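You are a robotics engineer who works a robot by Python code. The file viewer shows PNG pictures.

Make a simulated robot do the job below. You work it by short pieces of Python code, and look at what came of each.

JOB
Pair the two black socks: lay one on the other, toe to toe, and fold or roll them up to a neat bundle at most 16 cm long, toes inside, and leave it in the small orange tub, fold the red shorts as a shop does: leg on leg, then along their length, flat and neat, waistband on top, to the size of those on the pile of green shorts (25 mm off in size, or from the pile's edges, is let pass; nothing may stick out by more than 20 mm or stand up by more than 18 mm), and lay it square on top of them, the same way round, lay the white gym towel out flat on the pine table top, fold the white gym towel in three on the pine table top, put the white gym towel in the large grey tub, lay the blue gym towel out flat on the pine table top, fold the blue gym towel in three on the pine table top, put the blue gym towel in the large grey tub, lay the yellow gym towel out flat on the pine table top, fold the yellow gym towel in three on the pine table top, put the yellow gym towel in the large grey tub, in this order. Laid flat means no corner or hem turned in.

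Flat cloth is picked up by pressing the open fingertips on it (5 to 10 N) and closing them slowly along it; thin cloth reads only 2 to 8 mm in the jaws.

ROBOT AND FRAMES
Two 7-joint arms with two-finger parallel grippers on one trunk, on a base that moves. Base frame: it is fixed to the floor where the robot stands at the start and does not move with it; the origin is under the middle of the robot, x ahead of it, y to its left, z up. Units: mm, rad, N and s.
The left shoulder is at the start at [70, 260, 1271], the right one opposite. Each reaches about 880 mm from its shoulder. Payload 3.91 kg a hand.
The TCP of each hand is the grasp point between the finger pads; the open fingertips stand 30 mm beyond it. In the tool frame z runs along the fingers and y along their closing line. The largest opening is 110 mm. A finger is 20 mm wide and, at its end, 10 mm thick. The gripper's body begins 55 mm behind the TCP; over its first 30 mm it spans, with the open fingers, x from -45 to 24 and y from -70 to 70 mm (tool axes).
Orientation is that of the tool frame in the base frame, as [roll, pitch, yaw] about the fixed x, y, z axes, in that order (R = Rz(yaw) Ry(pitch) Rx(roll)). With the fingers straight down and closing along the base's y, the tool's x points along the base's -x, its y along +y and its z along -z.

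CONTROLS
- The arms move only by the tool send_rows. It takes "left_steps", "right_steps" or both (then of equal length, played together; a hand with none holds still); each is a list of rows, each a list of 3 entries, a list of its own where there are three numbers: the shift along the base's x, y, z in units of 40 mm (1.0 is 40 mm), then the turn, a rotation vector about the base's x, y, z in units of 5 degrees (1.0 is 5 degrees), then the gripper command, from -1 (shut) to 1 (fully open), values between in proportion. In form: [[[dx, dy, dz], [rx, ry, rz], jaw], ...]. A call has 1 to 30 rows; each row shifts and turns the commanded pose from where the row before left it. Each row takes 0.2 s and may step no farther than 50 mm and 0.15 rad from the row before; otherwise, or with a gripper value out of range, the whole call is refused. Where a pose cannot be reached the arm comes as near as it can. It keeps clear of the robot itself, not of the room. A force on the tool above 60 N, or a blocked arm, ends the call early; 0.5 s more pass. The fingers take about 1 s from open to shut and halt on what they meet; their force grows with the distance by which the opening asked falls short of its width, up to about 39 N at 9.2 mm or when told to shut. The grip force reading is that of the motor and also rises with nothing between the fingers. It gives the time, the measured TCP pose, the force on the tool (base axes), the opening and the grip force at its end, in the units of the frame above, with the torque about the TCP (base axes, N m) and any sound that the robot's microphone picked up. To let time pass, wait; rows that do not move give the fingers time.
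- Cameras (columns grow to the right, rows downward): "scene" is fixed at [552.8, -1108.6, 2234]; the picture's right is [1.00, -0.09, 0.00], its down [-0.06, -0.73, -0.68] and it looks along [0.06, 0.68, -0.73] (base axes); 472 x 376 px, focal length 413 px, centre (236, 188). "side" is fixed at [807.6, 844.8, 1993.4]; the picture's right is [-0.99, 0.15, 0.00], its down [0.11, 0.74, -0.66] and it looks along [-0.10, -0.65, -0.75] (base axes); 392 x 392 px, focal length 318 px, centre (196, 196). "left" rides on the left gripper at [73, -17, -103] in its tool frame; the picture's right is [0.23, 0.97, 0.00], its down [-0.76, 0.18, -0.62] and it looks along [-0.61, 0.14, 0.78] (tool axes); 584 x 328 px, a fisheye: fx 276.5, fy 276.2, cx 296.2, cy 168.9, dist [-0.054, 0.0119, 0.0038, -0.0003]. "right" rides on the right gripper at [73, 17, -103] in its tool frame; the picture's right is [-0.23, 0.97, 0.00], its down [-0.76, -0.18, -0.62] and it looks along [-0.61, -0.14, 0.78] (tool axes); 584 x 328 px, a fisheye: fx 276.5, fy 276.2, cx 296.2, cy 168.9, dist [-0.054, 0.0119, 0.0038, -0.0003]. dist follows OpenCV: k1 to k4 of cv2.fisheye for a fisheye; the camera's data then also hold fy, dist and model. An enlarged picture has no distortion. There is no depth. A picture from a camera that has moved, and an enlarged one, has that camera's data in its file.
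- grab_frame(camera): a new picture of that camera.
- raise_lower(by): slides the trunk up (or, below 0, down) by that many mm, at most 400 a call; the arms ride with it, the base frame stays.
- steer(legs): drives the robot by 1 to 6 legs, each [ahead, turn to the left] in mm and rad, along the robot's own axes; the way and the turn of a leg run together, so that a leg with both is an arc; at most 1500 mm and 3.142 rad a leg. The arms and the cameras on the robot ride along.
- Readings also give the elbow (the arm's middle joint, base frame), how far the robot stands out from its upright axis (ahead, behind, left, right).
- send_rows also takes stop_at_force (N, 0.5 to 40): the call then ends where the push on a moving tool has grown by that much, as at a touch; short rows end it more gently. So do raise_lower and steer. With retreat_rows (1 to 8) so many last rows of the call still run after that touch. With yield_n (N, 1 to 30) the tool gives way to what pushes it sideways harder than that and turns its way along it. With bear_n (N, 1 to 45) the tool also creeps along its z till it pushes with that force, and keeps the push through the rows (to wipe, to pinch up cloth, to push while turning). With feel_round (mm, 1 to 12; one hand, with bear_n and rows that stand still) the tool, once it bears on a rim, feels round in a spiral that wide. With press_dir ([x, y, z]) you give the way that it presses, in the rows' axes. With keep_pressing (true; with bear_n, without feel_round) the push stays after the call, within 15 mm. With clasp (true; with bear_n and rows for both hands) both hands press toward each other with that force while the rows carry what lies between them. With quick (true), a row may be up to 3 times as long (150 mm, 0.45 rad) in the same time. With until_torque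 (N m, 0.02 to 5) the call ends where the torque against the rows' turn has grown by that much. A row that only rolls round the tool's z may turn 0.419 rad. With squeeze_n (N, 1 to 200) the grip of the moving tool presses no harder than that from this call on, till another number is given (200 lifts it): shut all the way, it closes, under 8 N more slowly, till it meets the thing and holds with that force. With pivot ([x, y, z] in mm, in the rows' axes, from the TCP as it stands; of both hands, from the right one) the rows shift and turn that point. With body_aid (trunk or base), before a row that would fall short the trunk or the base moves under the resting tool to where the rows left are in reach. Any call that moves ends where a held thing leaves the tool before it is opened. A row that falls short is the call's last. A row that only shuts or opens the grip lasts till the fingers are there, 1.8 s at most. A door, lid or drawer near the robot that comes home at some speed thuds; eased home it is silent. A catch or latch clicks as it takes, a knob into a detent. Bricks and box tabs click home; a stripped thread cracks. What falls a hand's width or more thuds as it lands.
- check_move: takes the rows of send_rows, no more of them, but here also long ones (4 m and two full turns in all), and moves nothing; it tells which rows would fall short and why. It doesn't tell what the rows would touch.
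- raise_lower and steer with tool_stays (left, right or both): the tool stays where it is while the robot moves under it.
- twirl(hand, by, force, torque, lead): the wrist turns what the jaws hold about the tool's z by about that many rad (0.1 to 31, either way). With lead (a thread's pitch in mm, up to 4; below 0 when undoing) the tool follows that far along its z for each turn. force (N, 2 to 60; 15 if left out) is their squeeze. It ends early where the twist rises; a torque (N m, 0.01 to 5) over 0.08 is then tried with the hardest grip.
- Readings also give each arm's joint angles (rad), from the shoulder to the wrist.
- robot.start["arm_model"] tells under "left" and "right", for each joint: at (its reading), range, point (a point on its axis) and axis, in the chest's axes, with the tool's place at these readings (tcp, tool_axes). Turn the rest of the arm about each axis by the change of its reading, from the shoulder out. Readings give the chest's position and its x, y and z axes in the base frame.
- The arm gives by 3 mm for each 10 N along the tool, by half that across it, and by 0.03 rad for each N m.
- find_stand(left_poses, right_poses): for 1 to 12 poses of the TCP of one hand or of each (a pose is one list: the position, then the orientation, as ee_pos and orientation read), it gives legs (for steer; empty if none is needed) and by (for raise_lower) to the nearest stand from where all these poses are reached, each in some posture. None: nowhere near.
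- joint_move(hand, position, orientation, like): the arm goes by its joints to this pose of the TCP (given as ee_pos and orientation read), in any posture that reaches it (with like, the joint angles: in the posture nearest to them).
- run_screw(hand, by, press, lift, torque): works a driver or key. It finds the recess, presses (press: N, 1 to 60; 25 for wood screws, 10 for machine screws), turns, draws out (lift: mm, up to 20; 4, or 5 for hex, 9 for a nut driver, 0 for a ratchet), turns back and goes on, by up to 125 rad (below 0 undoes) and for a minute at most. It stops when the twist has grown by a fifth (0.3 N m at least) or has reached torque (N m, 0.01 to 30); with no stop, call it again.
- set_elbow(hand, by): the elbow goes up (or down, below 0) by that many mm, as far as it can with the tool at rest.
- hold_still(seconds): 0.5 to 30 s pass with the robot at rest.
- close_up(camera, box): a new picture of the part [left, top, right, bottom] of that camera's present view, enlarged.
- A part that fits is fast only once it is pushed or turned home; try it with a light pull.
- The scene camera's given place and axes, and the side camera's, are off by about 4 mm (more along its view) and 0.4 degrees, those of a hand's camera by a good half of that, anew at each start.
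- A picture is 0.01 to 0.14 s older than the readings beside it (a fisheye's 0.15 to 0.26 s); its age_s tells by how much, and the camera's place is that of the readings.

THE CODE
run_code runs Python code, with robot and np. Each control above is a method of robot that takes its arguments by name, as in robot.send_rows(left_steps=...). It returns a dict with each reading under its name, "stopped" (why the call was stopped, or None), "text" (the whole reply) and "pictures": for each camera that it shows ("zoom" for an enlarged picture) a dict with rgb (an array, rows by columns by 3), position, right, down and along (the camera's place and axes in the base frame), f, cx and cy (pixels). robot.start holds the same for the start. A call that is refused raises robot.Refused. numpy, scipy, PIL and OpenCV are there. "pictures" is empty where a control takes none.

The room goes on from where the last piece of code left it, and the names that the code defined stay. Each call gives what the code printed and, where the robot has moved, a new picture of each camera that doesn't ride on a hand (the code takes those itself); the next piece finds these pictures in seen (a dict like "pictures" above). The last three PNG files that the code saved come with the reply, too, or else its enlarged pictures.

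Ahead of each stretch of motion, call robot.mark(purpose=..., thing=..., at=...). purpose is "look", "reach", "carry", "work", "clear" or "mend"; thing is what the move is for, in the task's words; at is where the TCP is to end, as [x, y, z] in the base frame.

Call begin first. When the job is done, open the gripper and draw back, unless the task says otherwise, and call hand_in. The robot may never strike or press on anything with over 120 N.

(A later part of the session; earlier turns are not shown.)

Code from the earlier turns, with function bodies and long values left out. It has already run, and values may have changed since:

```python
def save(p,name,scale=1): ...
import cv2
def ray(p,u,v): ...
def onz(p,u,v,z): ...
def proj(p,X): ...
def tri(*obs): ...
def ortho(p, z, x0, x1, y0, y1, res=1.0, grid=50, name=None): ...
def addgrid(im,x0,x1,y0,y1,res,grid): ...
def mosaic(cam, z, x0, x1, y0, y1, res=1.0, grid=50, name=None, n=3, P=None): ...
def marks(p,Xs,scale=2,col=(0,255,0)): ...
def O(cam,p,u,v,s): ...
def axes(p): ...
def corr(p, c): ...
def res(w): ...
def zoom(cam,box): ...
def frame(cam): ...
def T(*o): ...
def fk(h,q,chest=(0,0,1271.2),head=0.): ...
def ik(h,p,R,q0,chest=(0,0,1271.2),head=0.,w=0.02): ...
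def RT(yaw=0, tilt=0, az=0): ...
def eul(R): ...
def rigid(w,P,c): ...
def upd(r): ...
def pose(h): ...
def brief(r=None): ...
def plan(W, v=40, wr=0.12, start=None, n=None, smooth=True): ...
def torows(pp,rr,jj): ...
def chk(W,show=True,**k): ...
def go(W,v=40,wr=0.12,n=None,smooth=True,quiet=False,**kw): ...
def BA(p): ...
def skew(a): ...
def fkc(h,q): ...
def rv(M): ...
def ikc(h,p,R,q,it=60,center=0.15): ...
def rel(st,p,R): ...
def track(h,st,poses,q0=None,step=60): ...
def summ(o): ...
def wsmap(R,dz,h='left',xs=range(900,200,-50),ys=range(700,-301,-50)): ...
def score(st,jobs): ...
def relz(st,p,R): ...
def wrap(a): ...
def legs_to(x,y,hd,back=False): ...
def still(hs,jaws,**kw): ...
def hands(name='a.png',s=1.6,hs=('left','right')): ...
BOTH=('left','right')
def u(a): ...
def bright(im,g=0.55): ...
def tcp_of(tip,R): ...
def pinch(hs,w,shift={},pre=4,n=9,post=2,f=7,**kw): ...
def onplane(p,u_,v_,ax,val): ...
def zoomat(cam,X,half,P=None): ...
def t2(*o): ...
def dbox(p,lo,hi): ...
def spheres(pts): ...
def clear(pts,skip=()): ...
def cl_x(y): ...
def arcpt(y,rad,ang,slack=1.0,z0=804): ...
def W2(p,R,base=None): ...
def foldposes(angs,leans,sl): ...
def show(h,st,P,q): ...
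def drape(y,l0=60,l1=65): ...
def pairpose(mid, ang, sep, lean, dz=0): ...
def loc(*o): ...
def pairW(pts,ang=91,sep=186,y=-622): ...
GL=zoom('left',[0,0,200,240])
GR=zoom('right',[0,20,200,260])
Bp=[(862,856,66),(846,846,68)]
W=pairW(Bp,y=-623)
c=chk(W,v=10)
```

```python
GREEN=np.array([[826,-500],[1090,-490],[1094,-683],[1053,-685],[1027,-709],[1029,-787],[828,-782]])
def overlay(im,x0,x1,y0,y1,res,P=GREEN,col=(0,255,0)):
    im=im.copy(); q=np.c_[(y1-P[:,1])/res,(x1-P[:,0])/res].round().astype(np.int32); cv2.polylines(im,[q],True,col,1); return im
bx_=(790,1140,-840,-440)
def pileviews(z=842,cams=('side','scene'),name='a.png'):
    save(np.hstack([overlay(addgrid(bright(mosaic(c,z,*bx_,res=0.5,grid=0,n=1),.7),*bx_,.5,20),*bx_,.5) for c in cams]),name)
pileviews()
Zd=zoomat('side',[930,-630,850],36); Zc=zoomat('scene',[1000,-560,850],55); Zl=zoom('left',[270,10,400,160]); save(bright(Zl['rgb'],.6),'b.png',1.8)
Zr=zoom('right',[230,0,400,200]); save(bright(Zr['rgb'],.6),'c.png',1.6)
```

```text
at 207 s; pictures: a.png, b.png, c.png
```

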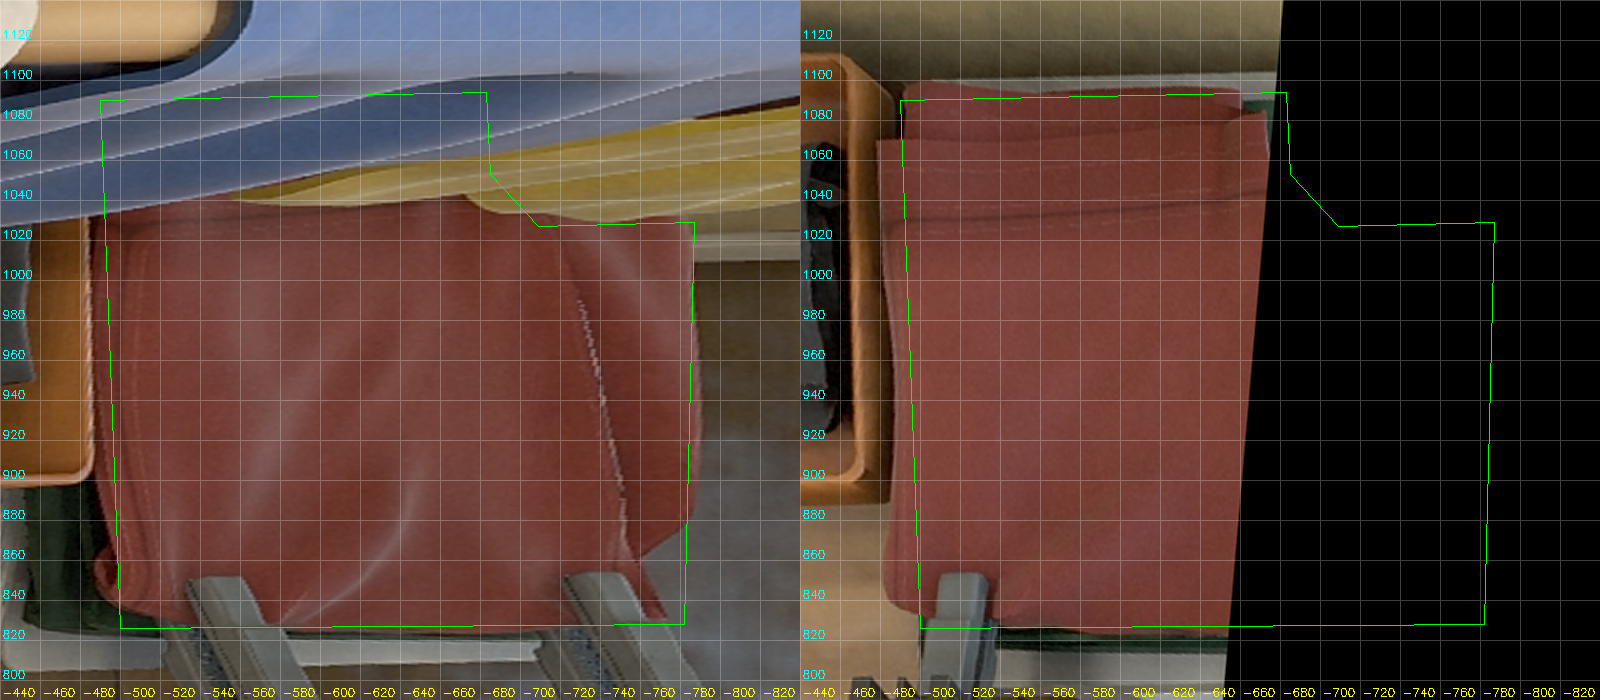

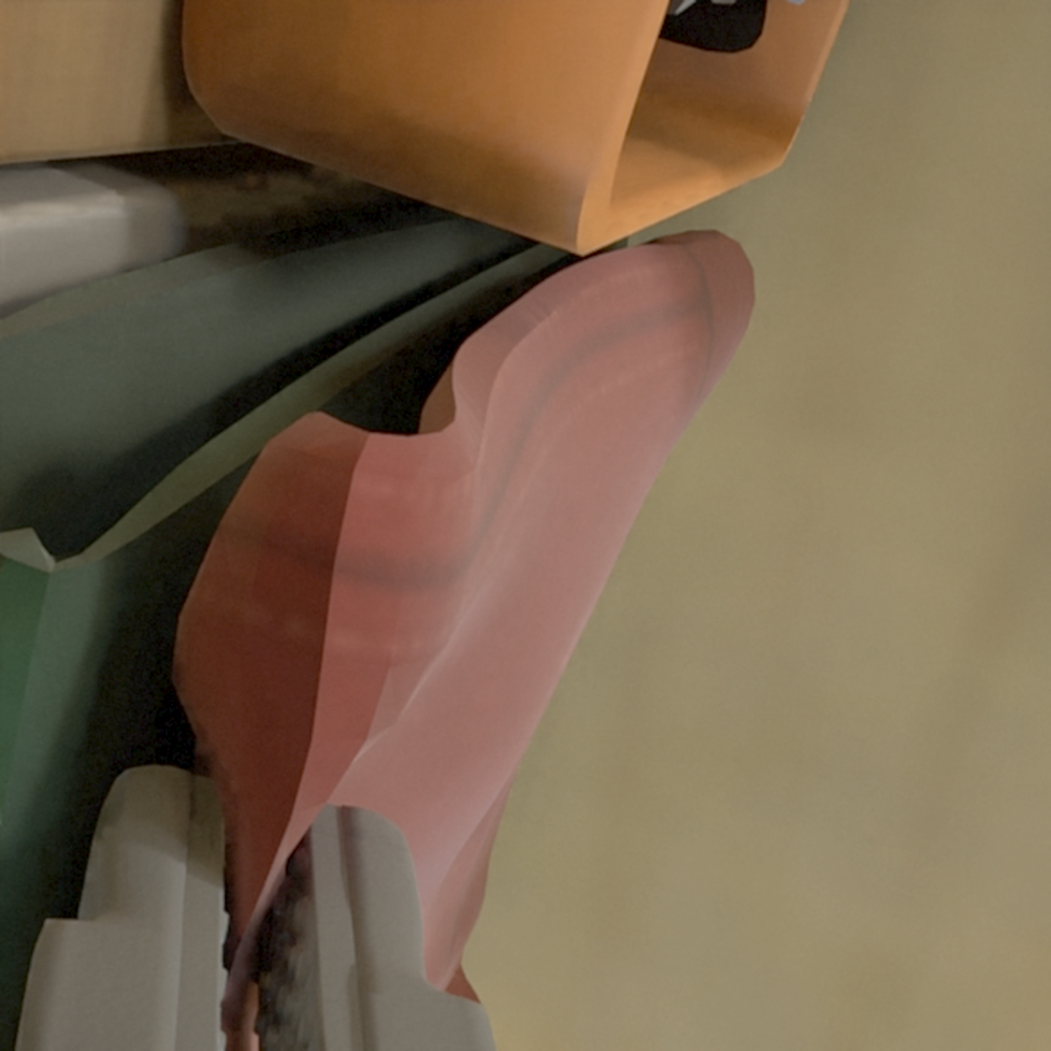

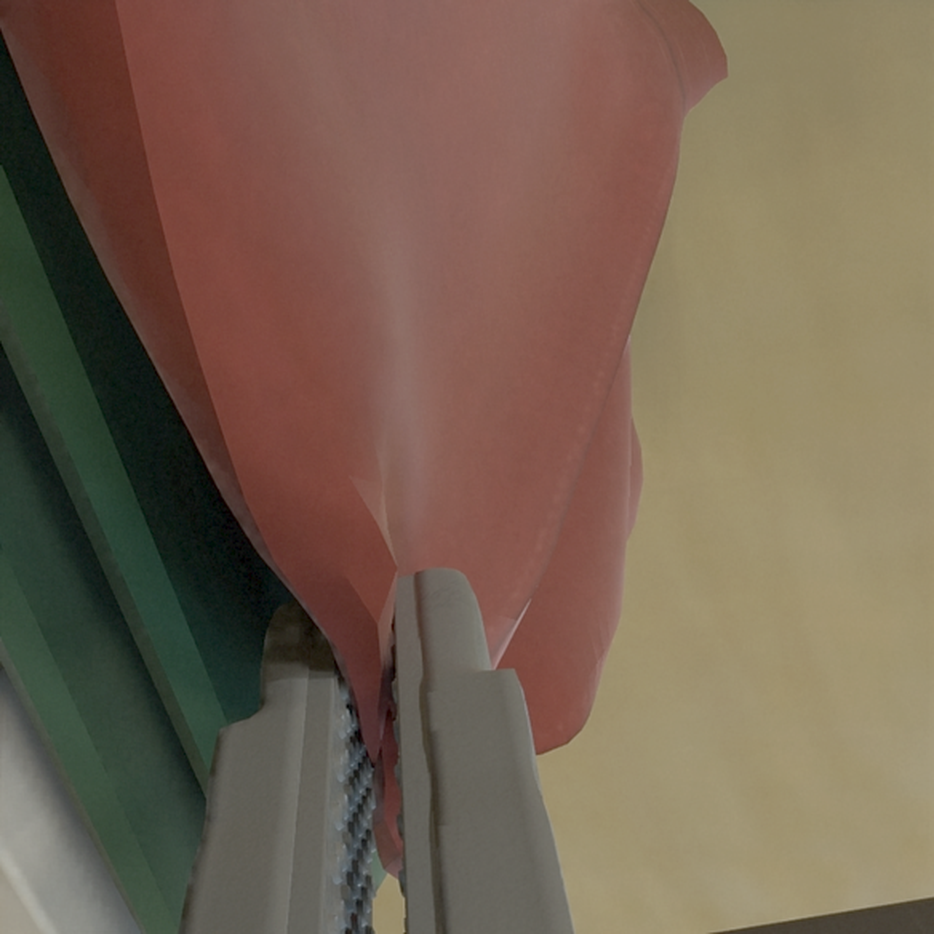

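```python
print('waist seam corner',t2((Zc,614,397,2.2),(Zl,752,275,1.8)),'waist outer corner',t2((Zc,779,818,2.2),(Zr,727,75,1.6)))
W={}
for h in BOTH:
    p,R=pose(h); yup=R[:,1]*np.sign(R[2,1])
    W[h]=[(p+9*yup,R,24),(p+9*yup+[-42,0,4],R,24),(p+[-75,0,75],RT(-89,55,1),24)]
c=chk(W,n=[4,5,4])
if 'short' not in c['text']:
    robot.mark(purpose='clear',thing='red shorts',at=W['left'][-1][0].tolist())
    go(W,n=[4,5,4]); hands('b.png'); pileviews(); save(bright(zoomat('side',[930,-630,850],36)['rgb'],.7),'c.png',2.4)
```

```text
waist seam corner (array([1064., -489.,  857.]), array([2.5, 2.5])) waist outer corner (array([1073., -683.,  867.]), array([1.7, 1.7]))
13 rows: every row is in reach
t 210.8 stopped: None | base [262.5, -626.2, 0.037] chest z 1290.9
  left [741.0, -530.6, 932.3] [1.251e+02 1.000e-01 9.120e+01] F [0.1, 2.3, 0.3] w 24.2 gf 0.2 elb [605.0, -231.0, 1072.0] q [ 0.92  0.42 -1.6   2.11 -0.47 -1.69  0.48]
  right [743.8, -715.8, 932.8] [124.9   0.2  90.8] F [-0.2, -0.5, 0.3] w 24.2 gf 0.1 elb [632.0, -1018.0, 1084.0] q [ 0.95  0.46 -1.66  2.14 -0.39 -1.71 -2.67]
  >> left joints allow a turn about the tool's z of: [3.665, -2.793] | right joints allow a turn about the tool's z of: [5.934, -0.349]
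  off: {'left': [-1.3, 0.1, -0.1], 'right': [-0.5, 0.9, 0.4]} 13 rows
at 211 s; pictures: scene, side, b.png, a.png, c.png
```

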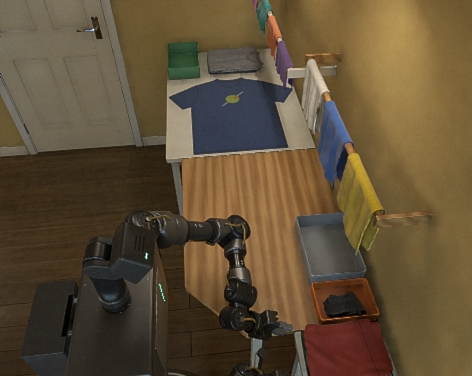

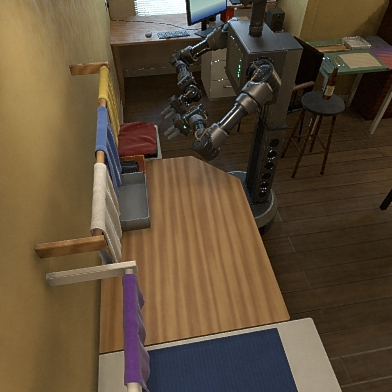

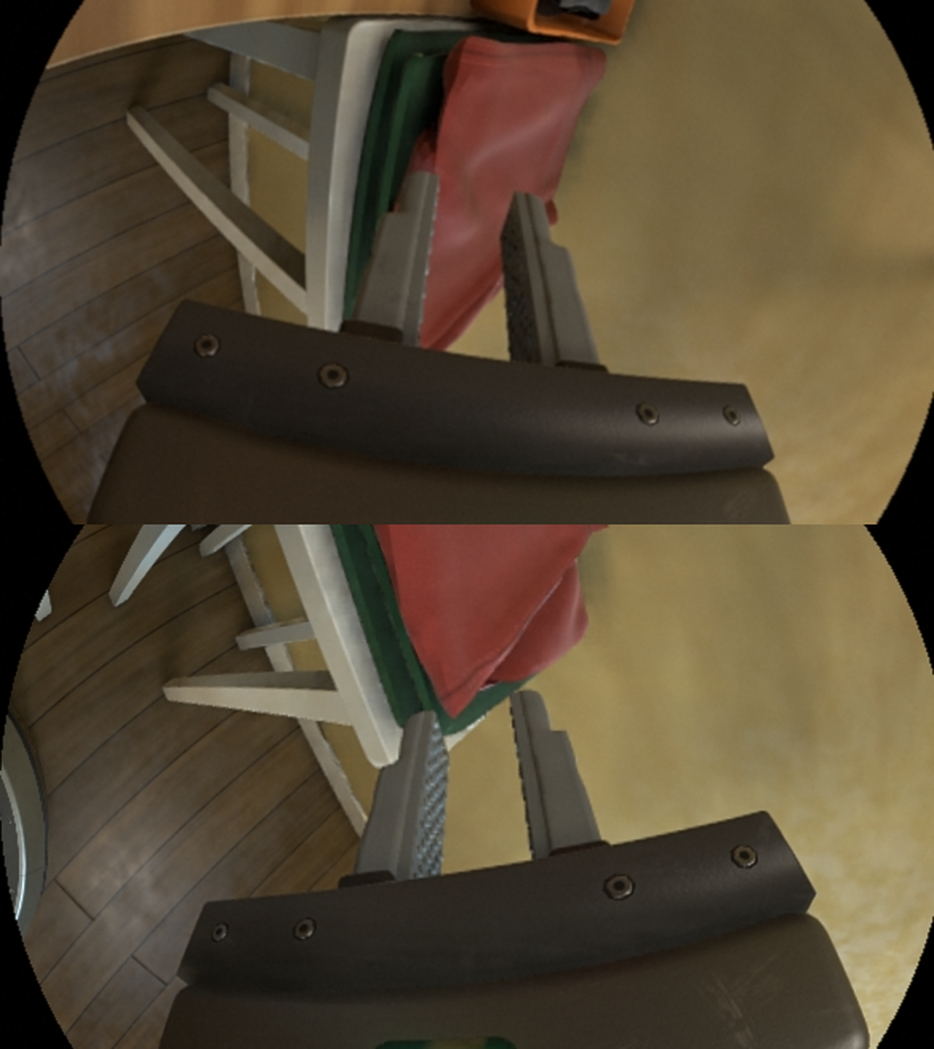

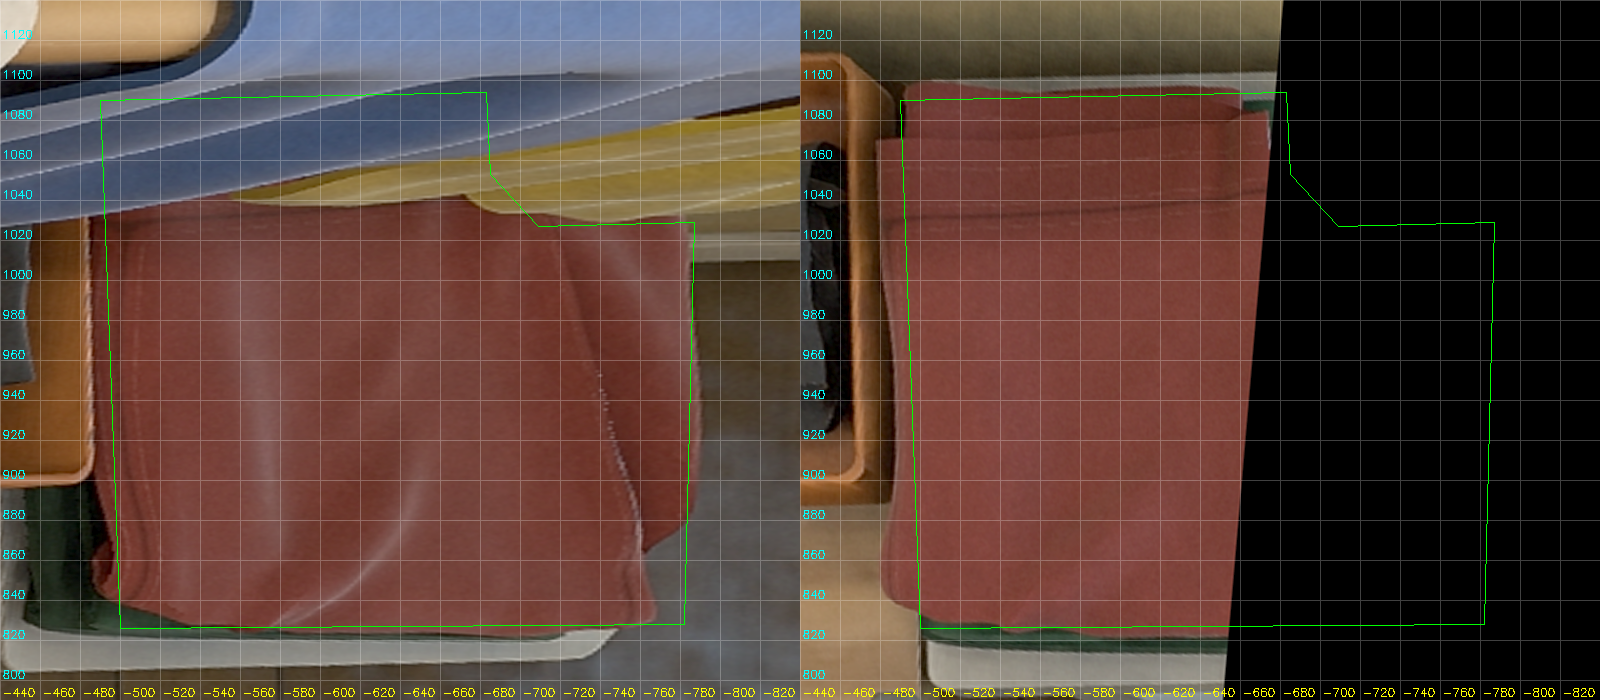

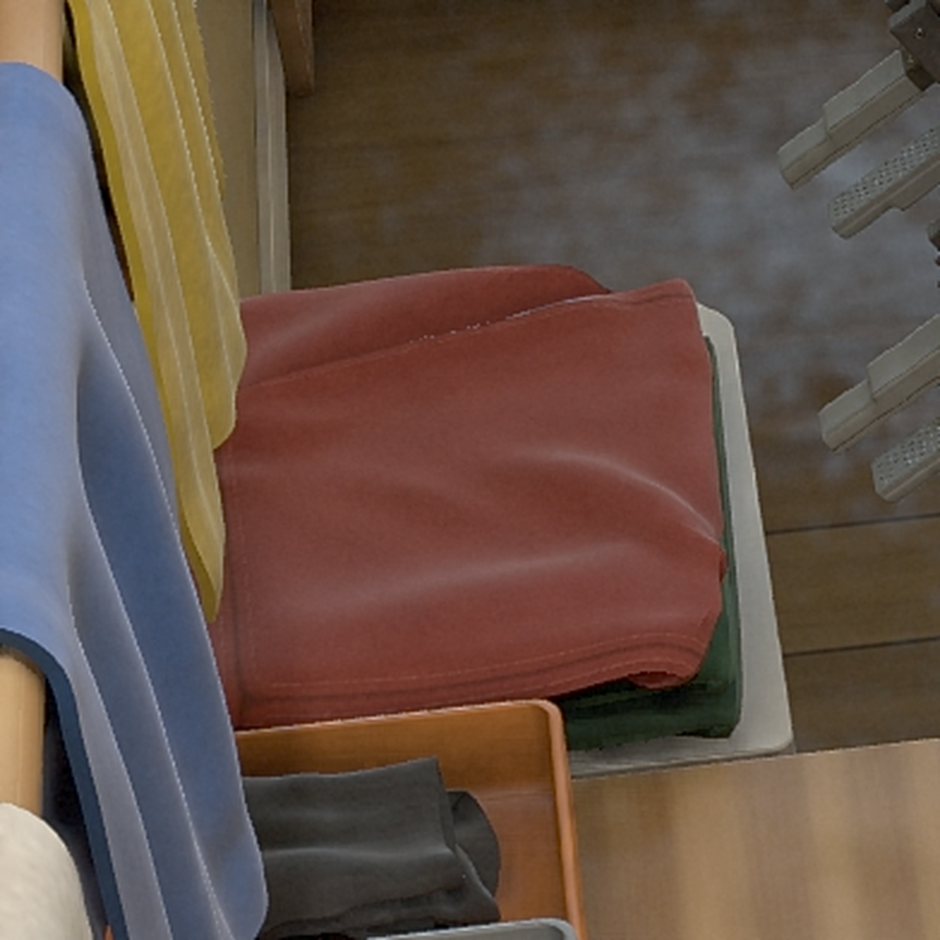

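```python
import inspect
print(brief())
a=zoomat('side',np.array([960,-640,835]),45)
b=zoomat('scene',np.array([960,-640,835]),55)
print(a['rgb'].shape,b['rgb'].shape)
```

```text
t 210.8 stopped: None | base [262.5, -626.2, 0.037] chest z 1290.9
  left [741.0, -530.6, 932.3] [1.251e+02 1.000e-01 9.120e+01] F [0.1, 2.3, 0.3] w 24.2 gf 0.2 elb [605.0, -231.0, 1072.0] q [ 0.92  0.42 -1.6   2.11 -0.47 -1.69  0.48]
  right [743.8, -715.8, 932.8] [124.9   0.2  90.8] F [-0.2, -0.5, 0.3] w 24.2 gf 0.1 elb [632.0, -1018.0, 1084.0] q [ 0.95  0.46 -1.66  2.14 -0.39 -1.71 -2.67]
  >> left joints allow a turn about the tool's z of: [3.665, -2.793] | right joints allow a turn about the tool's z of: [5.934, -0.349]
None
(392, 392, 3) (376, 472, 3)
at 211 s; pictures: 480_zoom.png, 482_zoom.png
```

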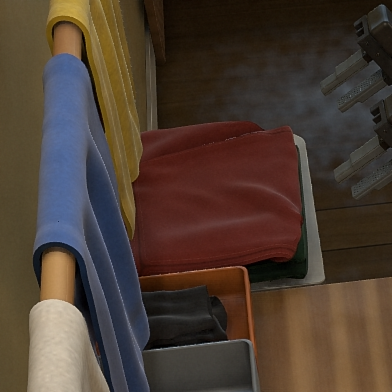

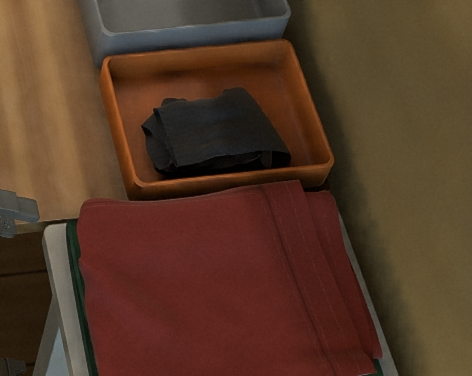

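```python
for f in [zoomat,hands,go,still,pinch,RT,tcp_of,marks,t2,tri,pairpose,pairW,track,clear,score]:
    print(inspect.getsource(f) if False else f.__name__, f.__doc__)
pl=frame('left'); pr=frame('right')
print(pl['position'],pr['position'])
zl=zoomat('left',np.array([950,-630,835]),150); zr=zoomat('right',np.array([950,-640,835]),150)
save(bright(zl['rgb'],0.7),'a.png',2); save(bright(zr['rgb'],0.7),'b.png',2)
```

```text
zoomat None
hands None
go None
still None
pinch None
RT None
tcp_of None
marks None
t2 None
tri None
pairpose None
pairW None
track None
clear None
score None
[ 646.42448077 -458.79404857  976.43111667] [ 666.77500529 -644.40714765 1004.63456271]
at 211 s; pictures: a.png, b.png
```

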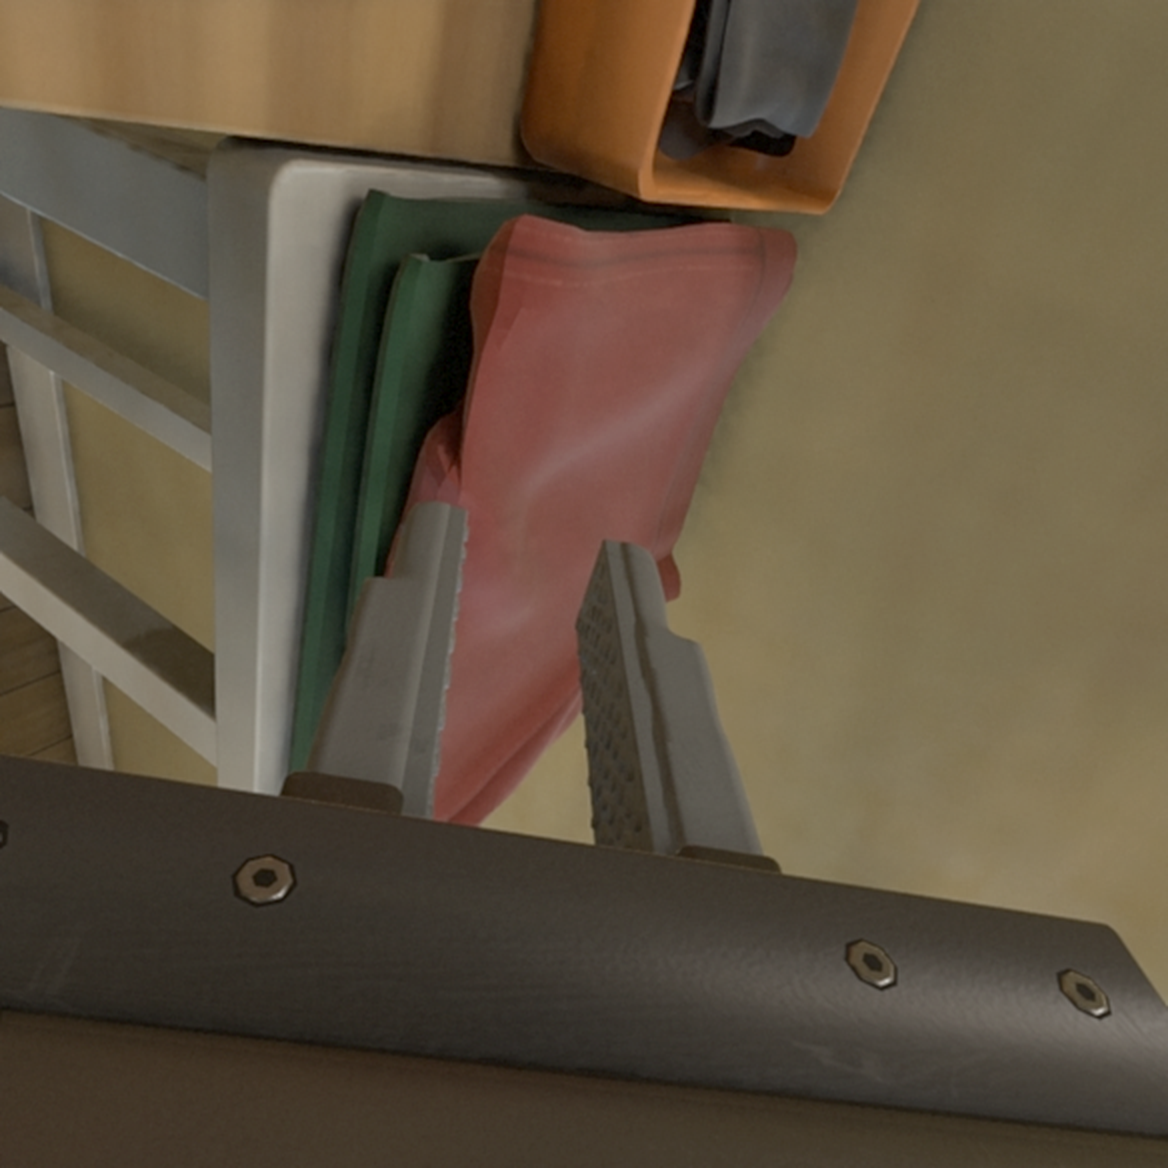

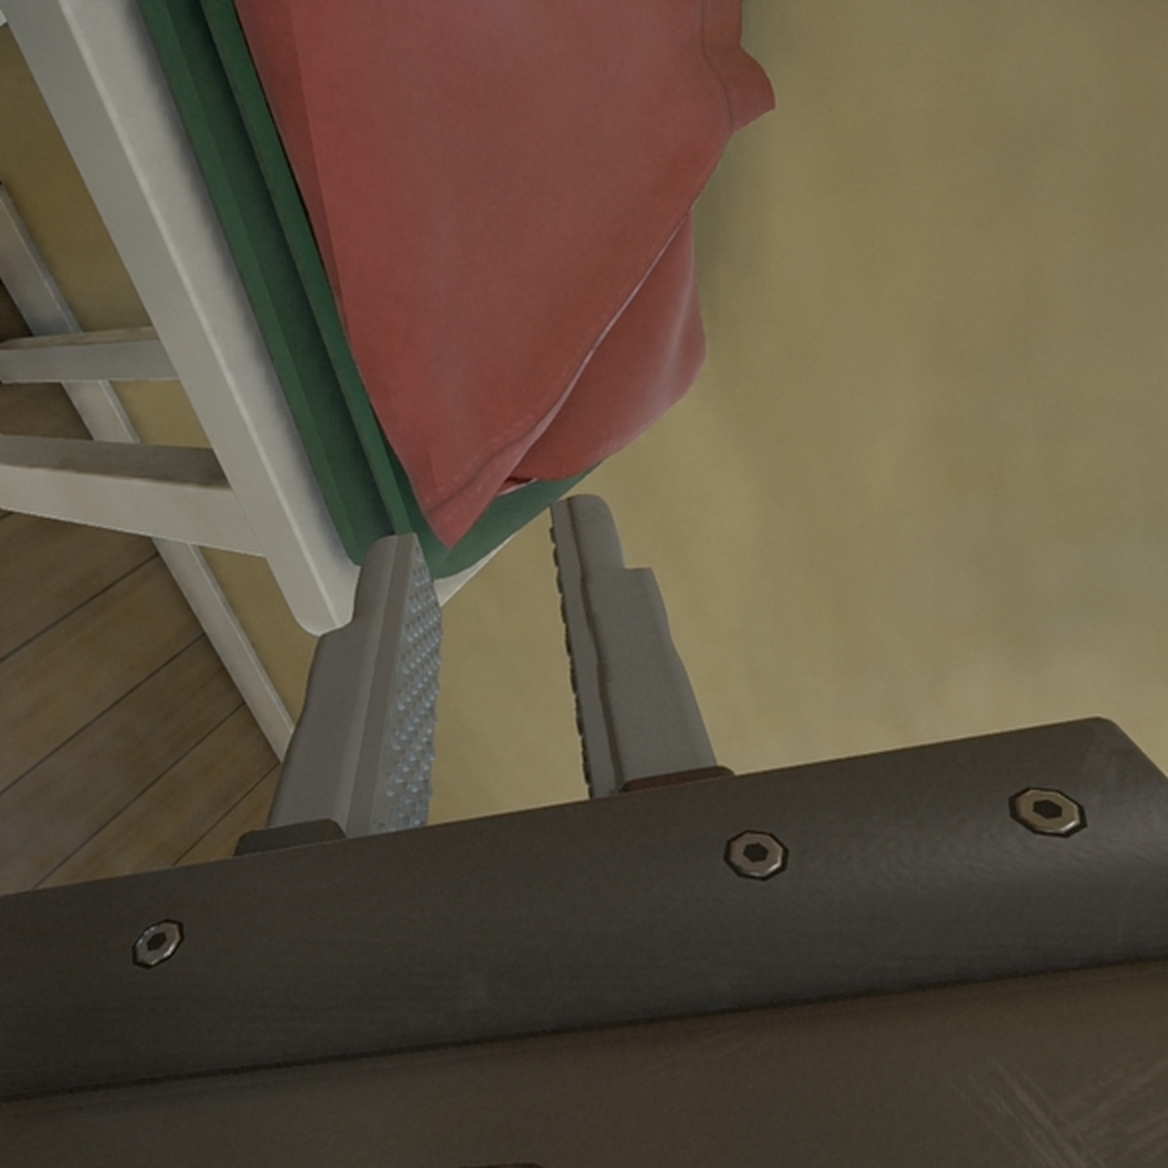

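```python
X=np.array([835,-520,838])
zl=zoomat('left',X,45); zs=zoomat('side',X,18); zc=zoomat('scene',X,25); zr=zoomat('right',X,45)
print([z['rgb'].shape for z in (zl,zs,zc,zr)])
save(bright(zl['rgb'],0.7),'a.png',2); 
from PIL import Image
im=Image.new('RGB',(392*2+472*2,392*2))
im.paste(Image.fromarray(bright(zs['rgb'],0.7)).resize((zs['rgb'].shape[1]*2,zs['rgb'].shape[0]*2),Image.BICUBIC),(0,0))
im.paste(Image.fromarray(bright(zc['rgb'],0.7)).resize((zc['rgb'].shape[1]*2,zc['rgb'].shape[0]*2),Image.BICUBIC),(784,0))
im.save('b.png')
save(bright(zr['rgb'],0.7),'c.png',2)
```

```text
[(584, 584, 3), (392, 392, 3), (376, 472, 3), (584, 584, 3)]
at 211 s; pictures: a.png, b.png, c.png
```

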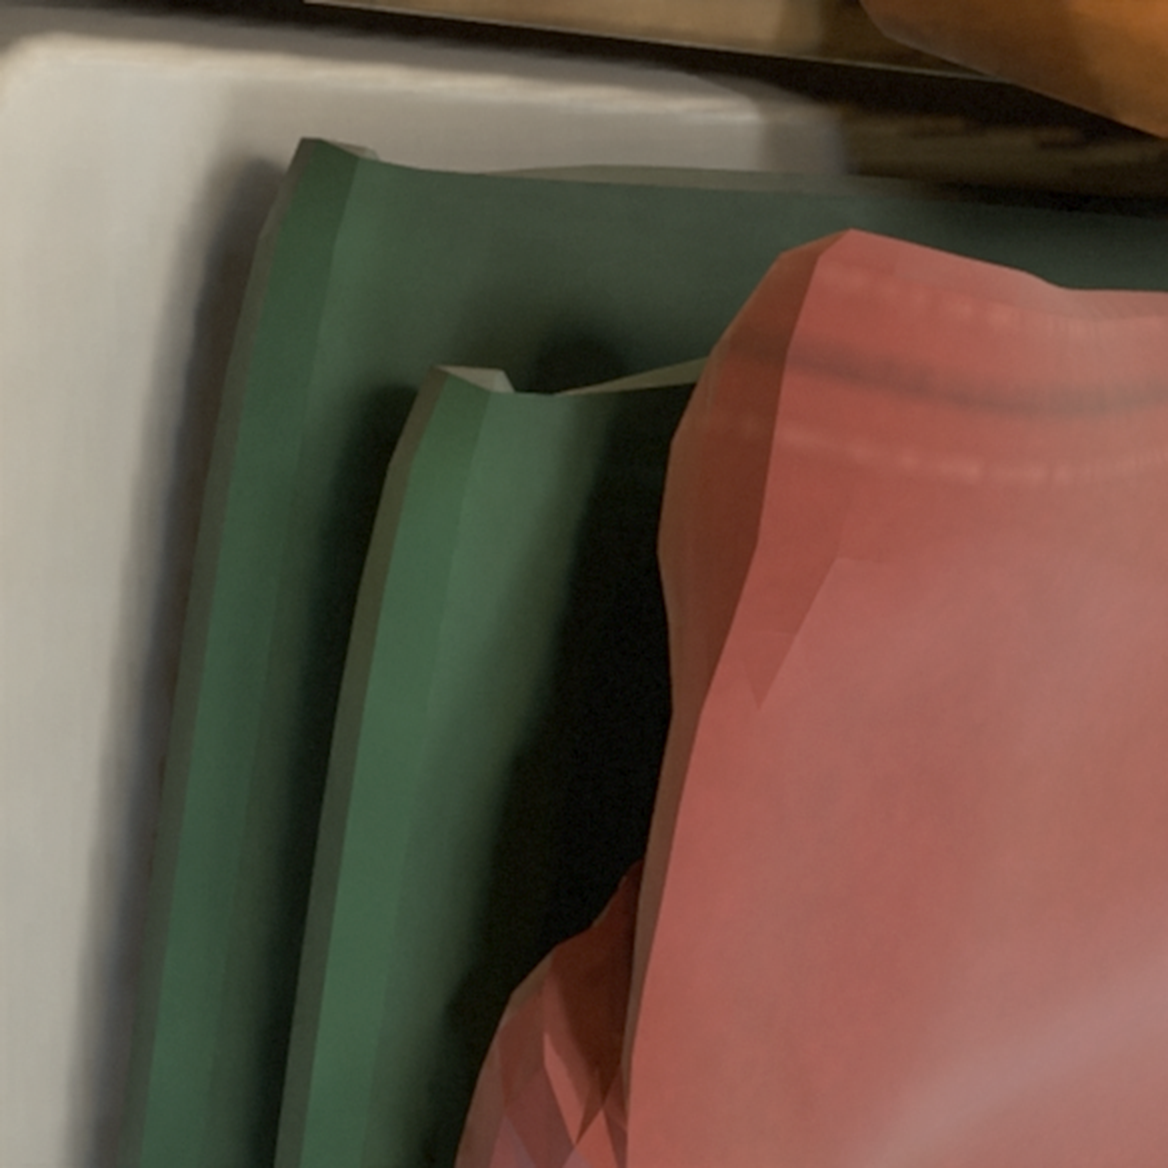

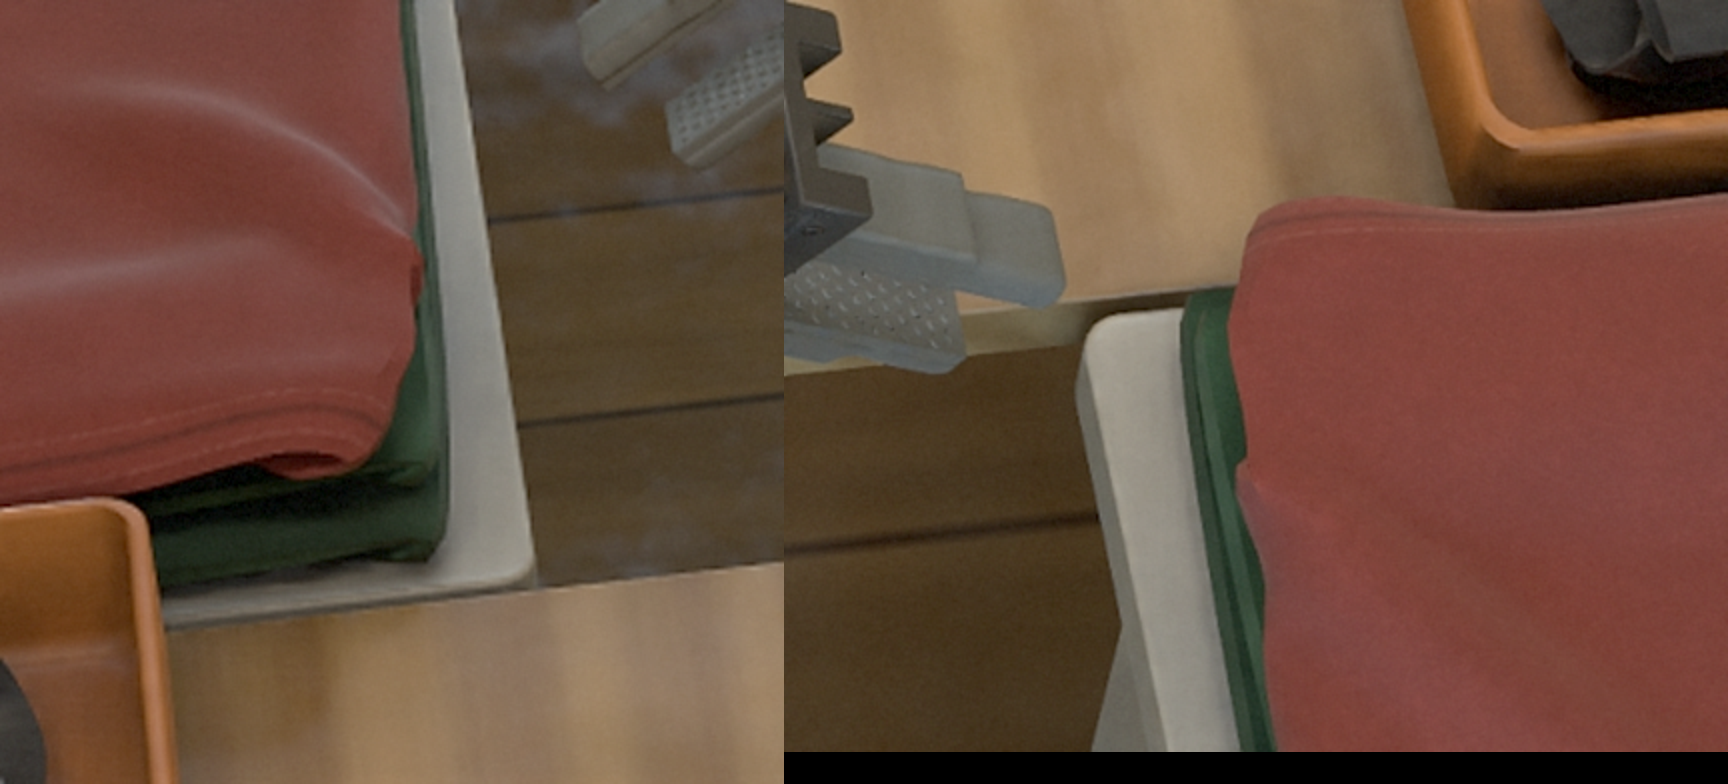

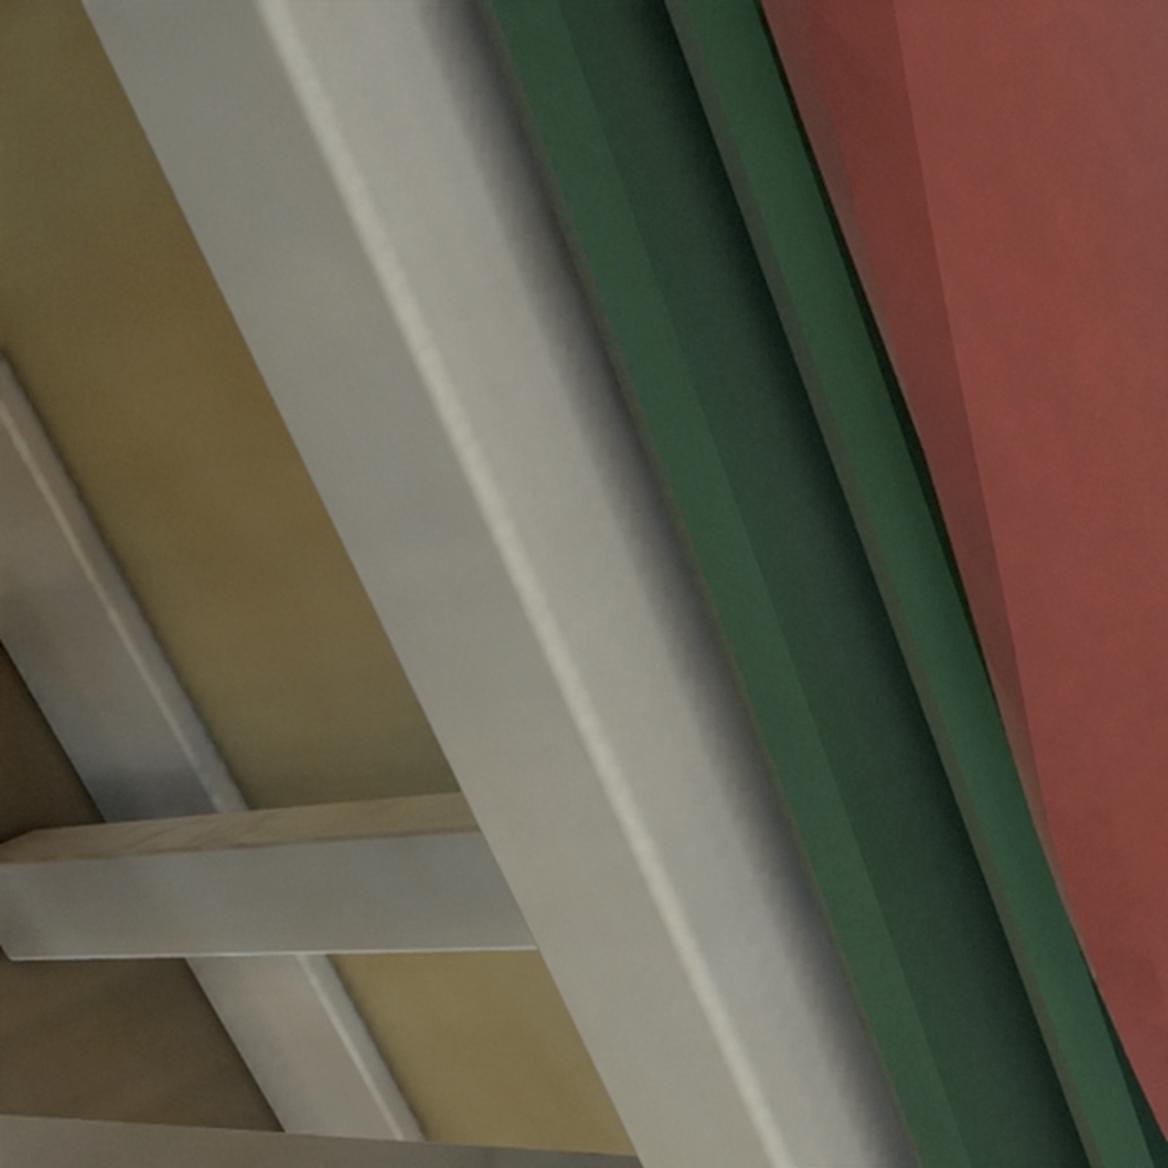

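```python
print('red corner top', t2((zl,852,230,2),(zc,536,198,2)))
print('red corner top', t2((zl,852,230,2),(zs,310,452,2)))
print('red corner 2', t2((zl,780,255,2),(zs,345,470,2)))
print('seam line at fold', t2((zl,790,352,2),(zs,330,400,2)))
print('green top corner', t2((zl,440,368,2),(zs,420,465,2)))
print('green low corner', t2((zl,305,140,2),(zs,430,558,2)))
print('crumple', t2((zl,510,1000,2),(zs,420,262,2),(zc,456,465,2)))
print('crumple', t2((zl,510,1000,2),(zc,456,465,2)))
z2=zoomat('left',np.array([828,-600,835]),45)
save(bright(z2['rgb'],0.7),'a.png',2)
z3=zoomat('side',np.array([960,-520,840]),32)
save(bright(z3['rgb'],0.6),'b.png',3)
```

```text
red corner top (array([ 855., -485.,  842.]), array([4.5, 4.5]))
red corner top (array([ 855., -490.,  842.]), array([3.5, 3.5]))
red corner 2 (array([ 848., -491.,  838.]), array([0.6, 0.6]))
seam line at fold (array([ 848., -500.,  846.]), array([6.3, 6.3]))
green top corner (array([ 829., -505.,  823.]), array([2., 2.]))
green low corner (array([ 830., -493.,  805.]), array([0.3, 0.3]))
crumple (array([ 823., -546.,  850.]), array([6.2, 5.7, 1.9]))
crumple (array([ 825., -544.,  843.]), array([1.9, 1.9]))
at 211 s; pictures: a.png, b.png
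```

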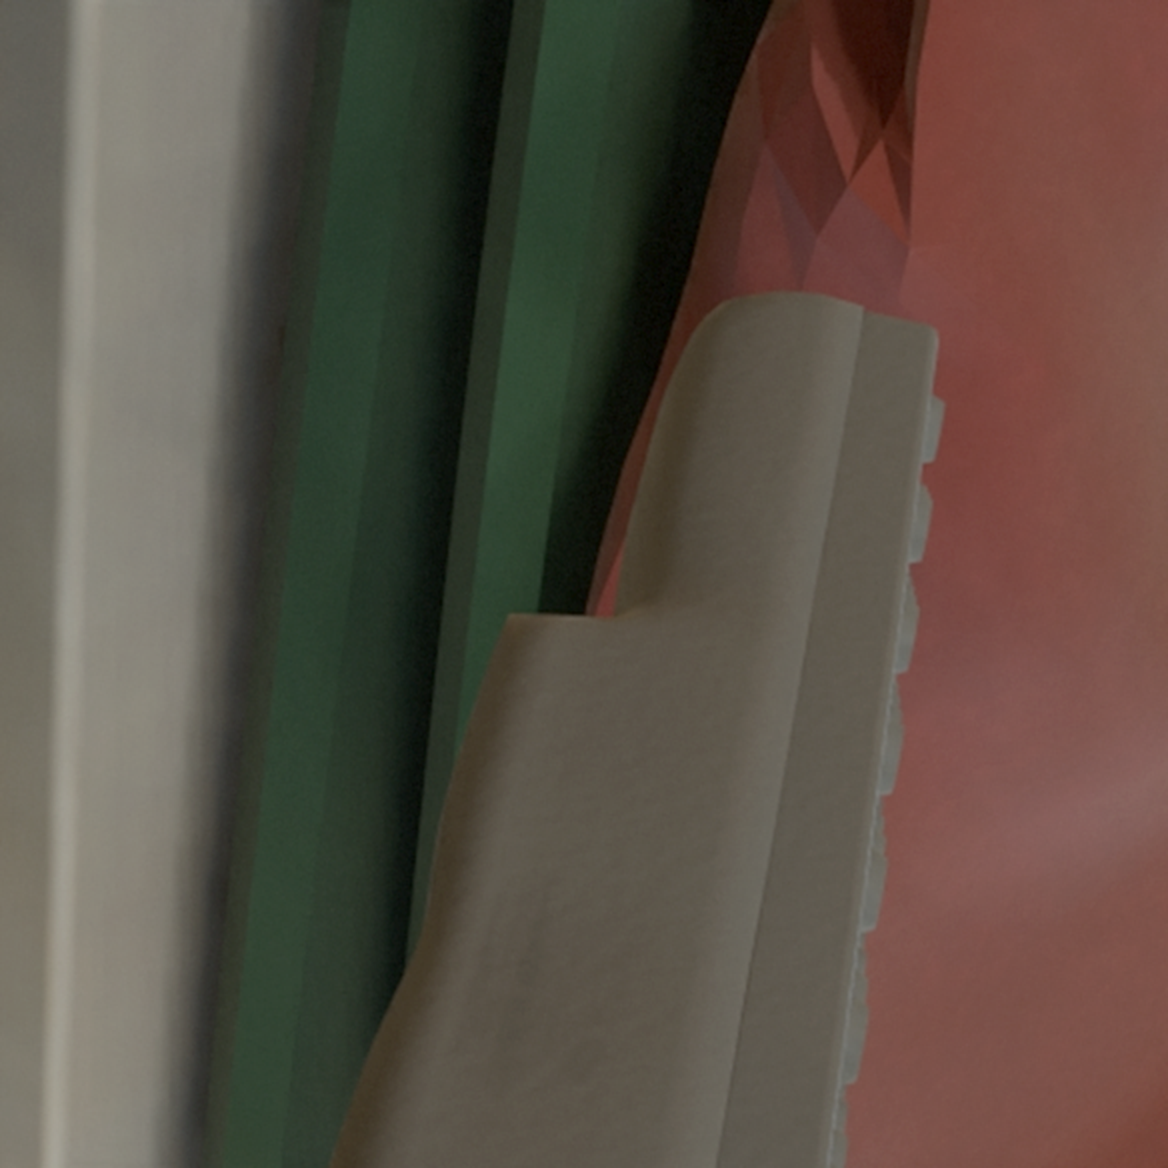

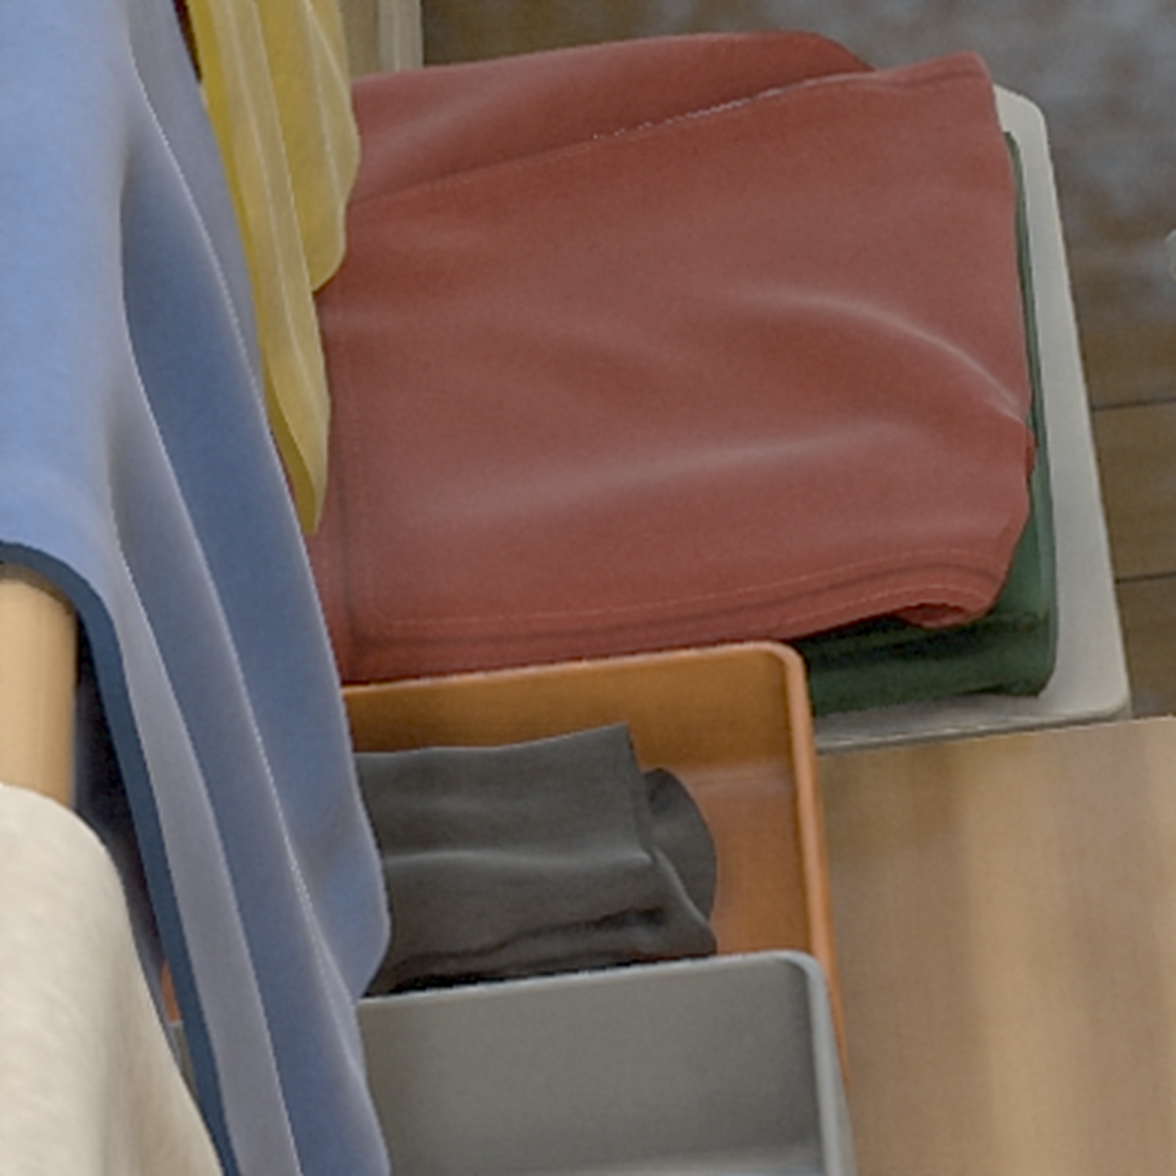

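```python
X=np.array([1073,-683,855])
zl=zoomat('left',X,25); zr=zoomat('right',X,30); zc=zoomat('scene',X,25); zs=zoomat('side',X,20)
def quad(zs_,name,s=1.5,g=0.7):
    ims=[Image.fromarray(bright(z['rgb'],g)).resize((int(z['rgb'].shape[1]*s),int(z['rgb'].shape[0]*s)),Image.BICUBIC) for z in zs_]
    W=sum(i.size[0] for i in ims); H=max(i.size[1] for i in ims)
    im=Image.new('RGB',(W,H)); x=0; offs=[]
    for i in ims: im.paste(i,(x,0)); offs.append(x); x+=i.size[0]
    im.save(name); return offs
print(quad([zl,zr],'a.png',1.5)); print(quad([zc,zs],'b.png',2))
```

```text
[0, 876]
[0, 944]
at 211 s; pictures: a.png, b.png
```

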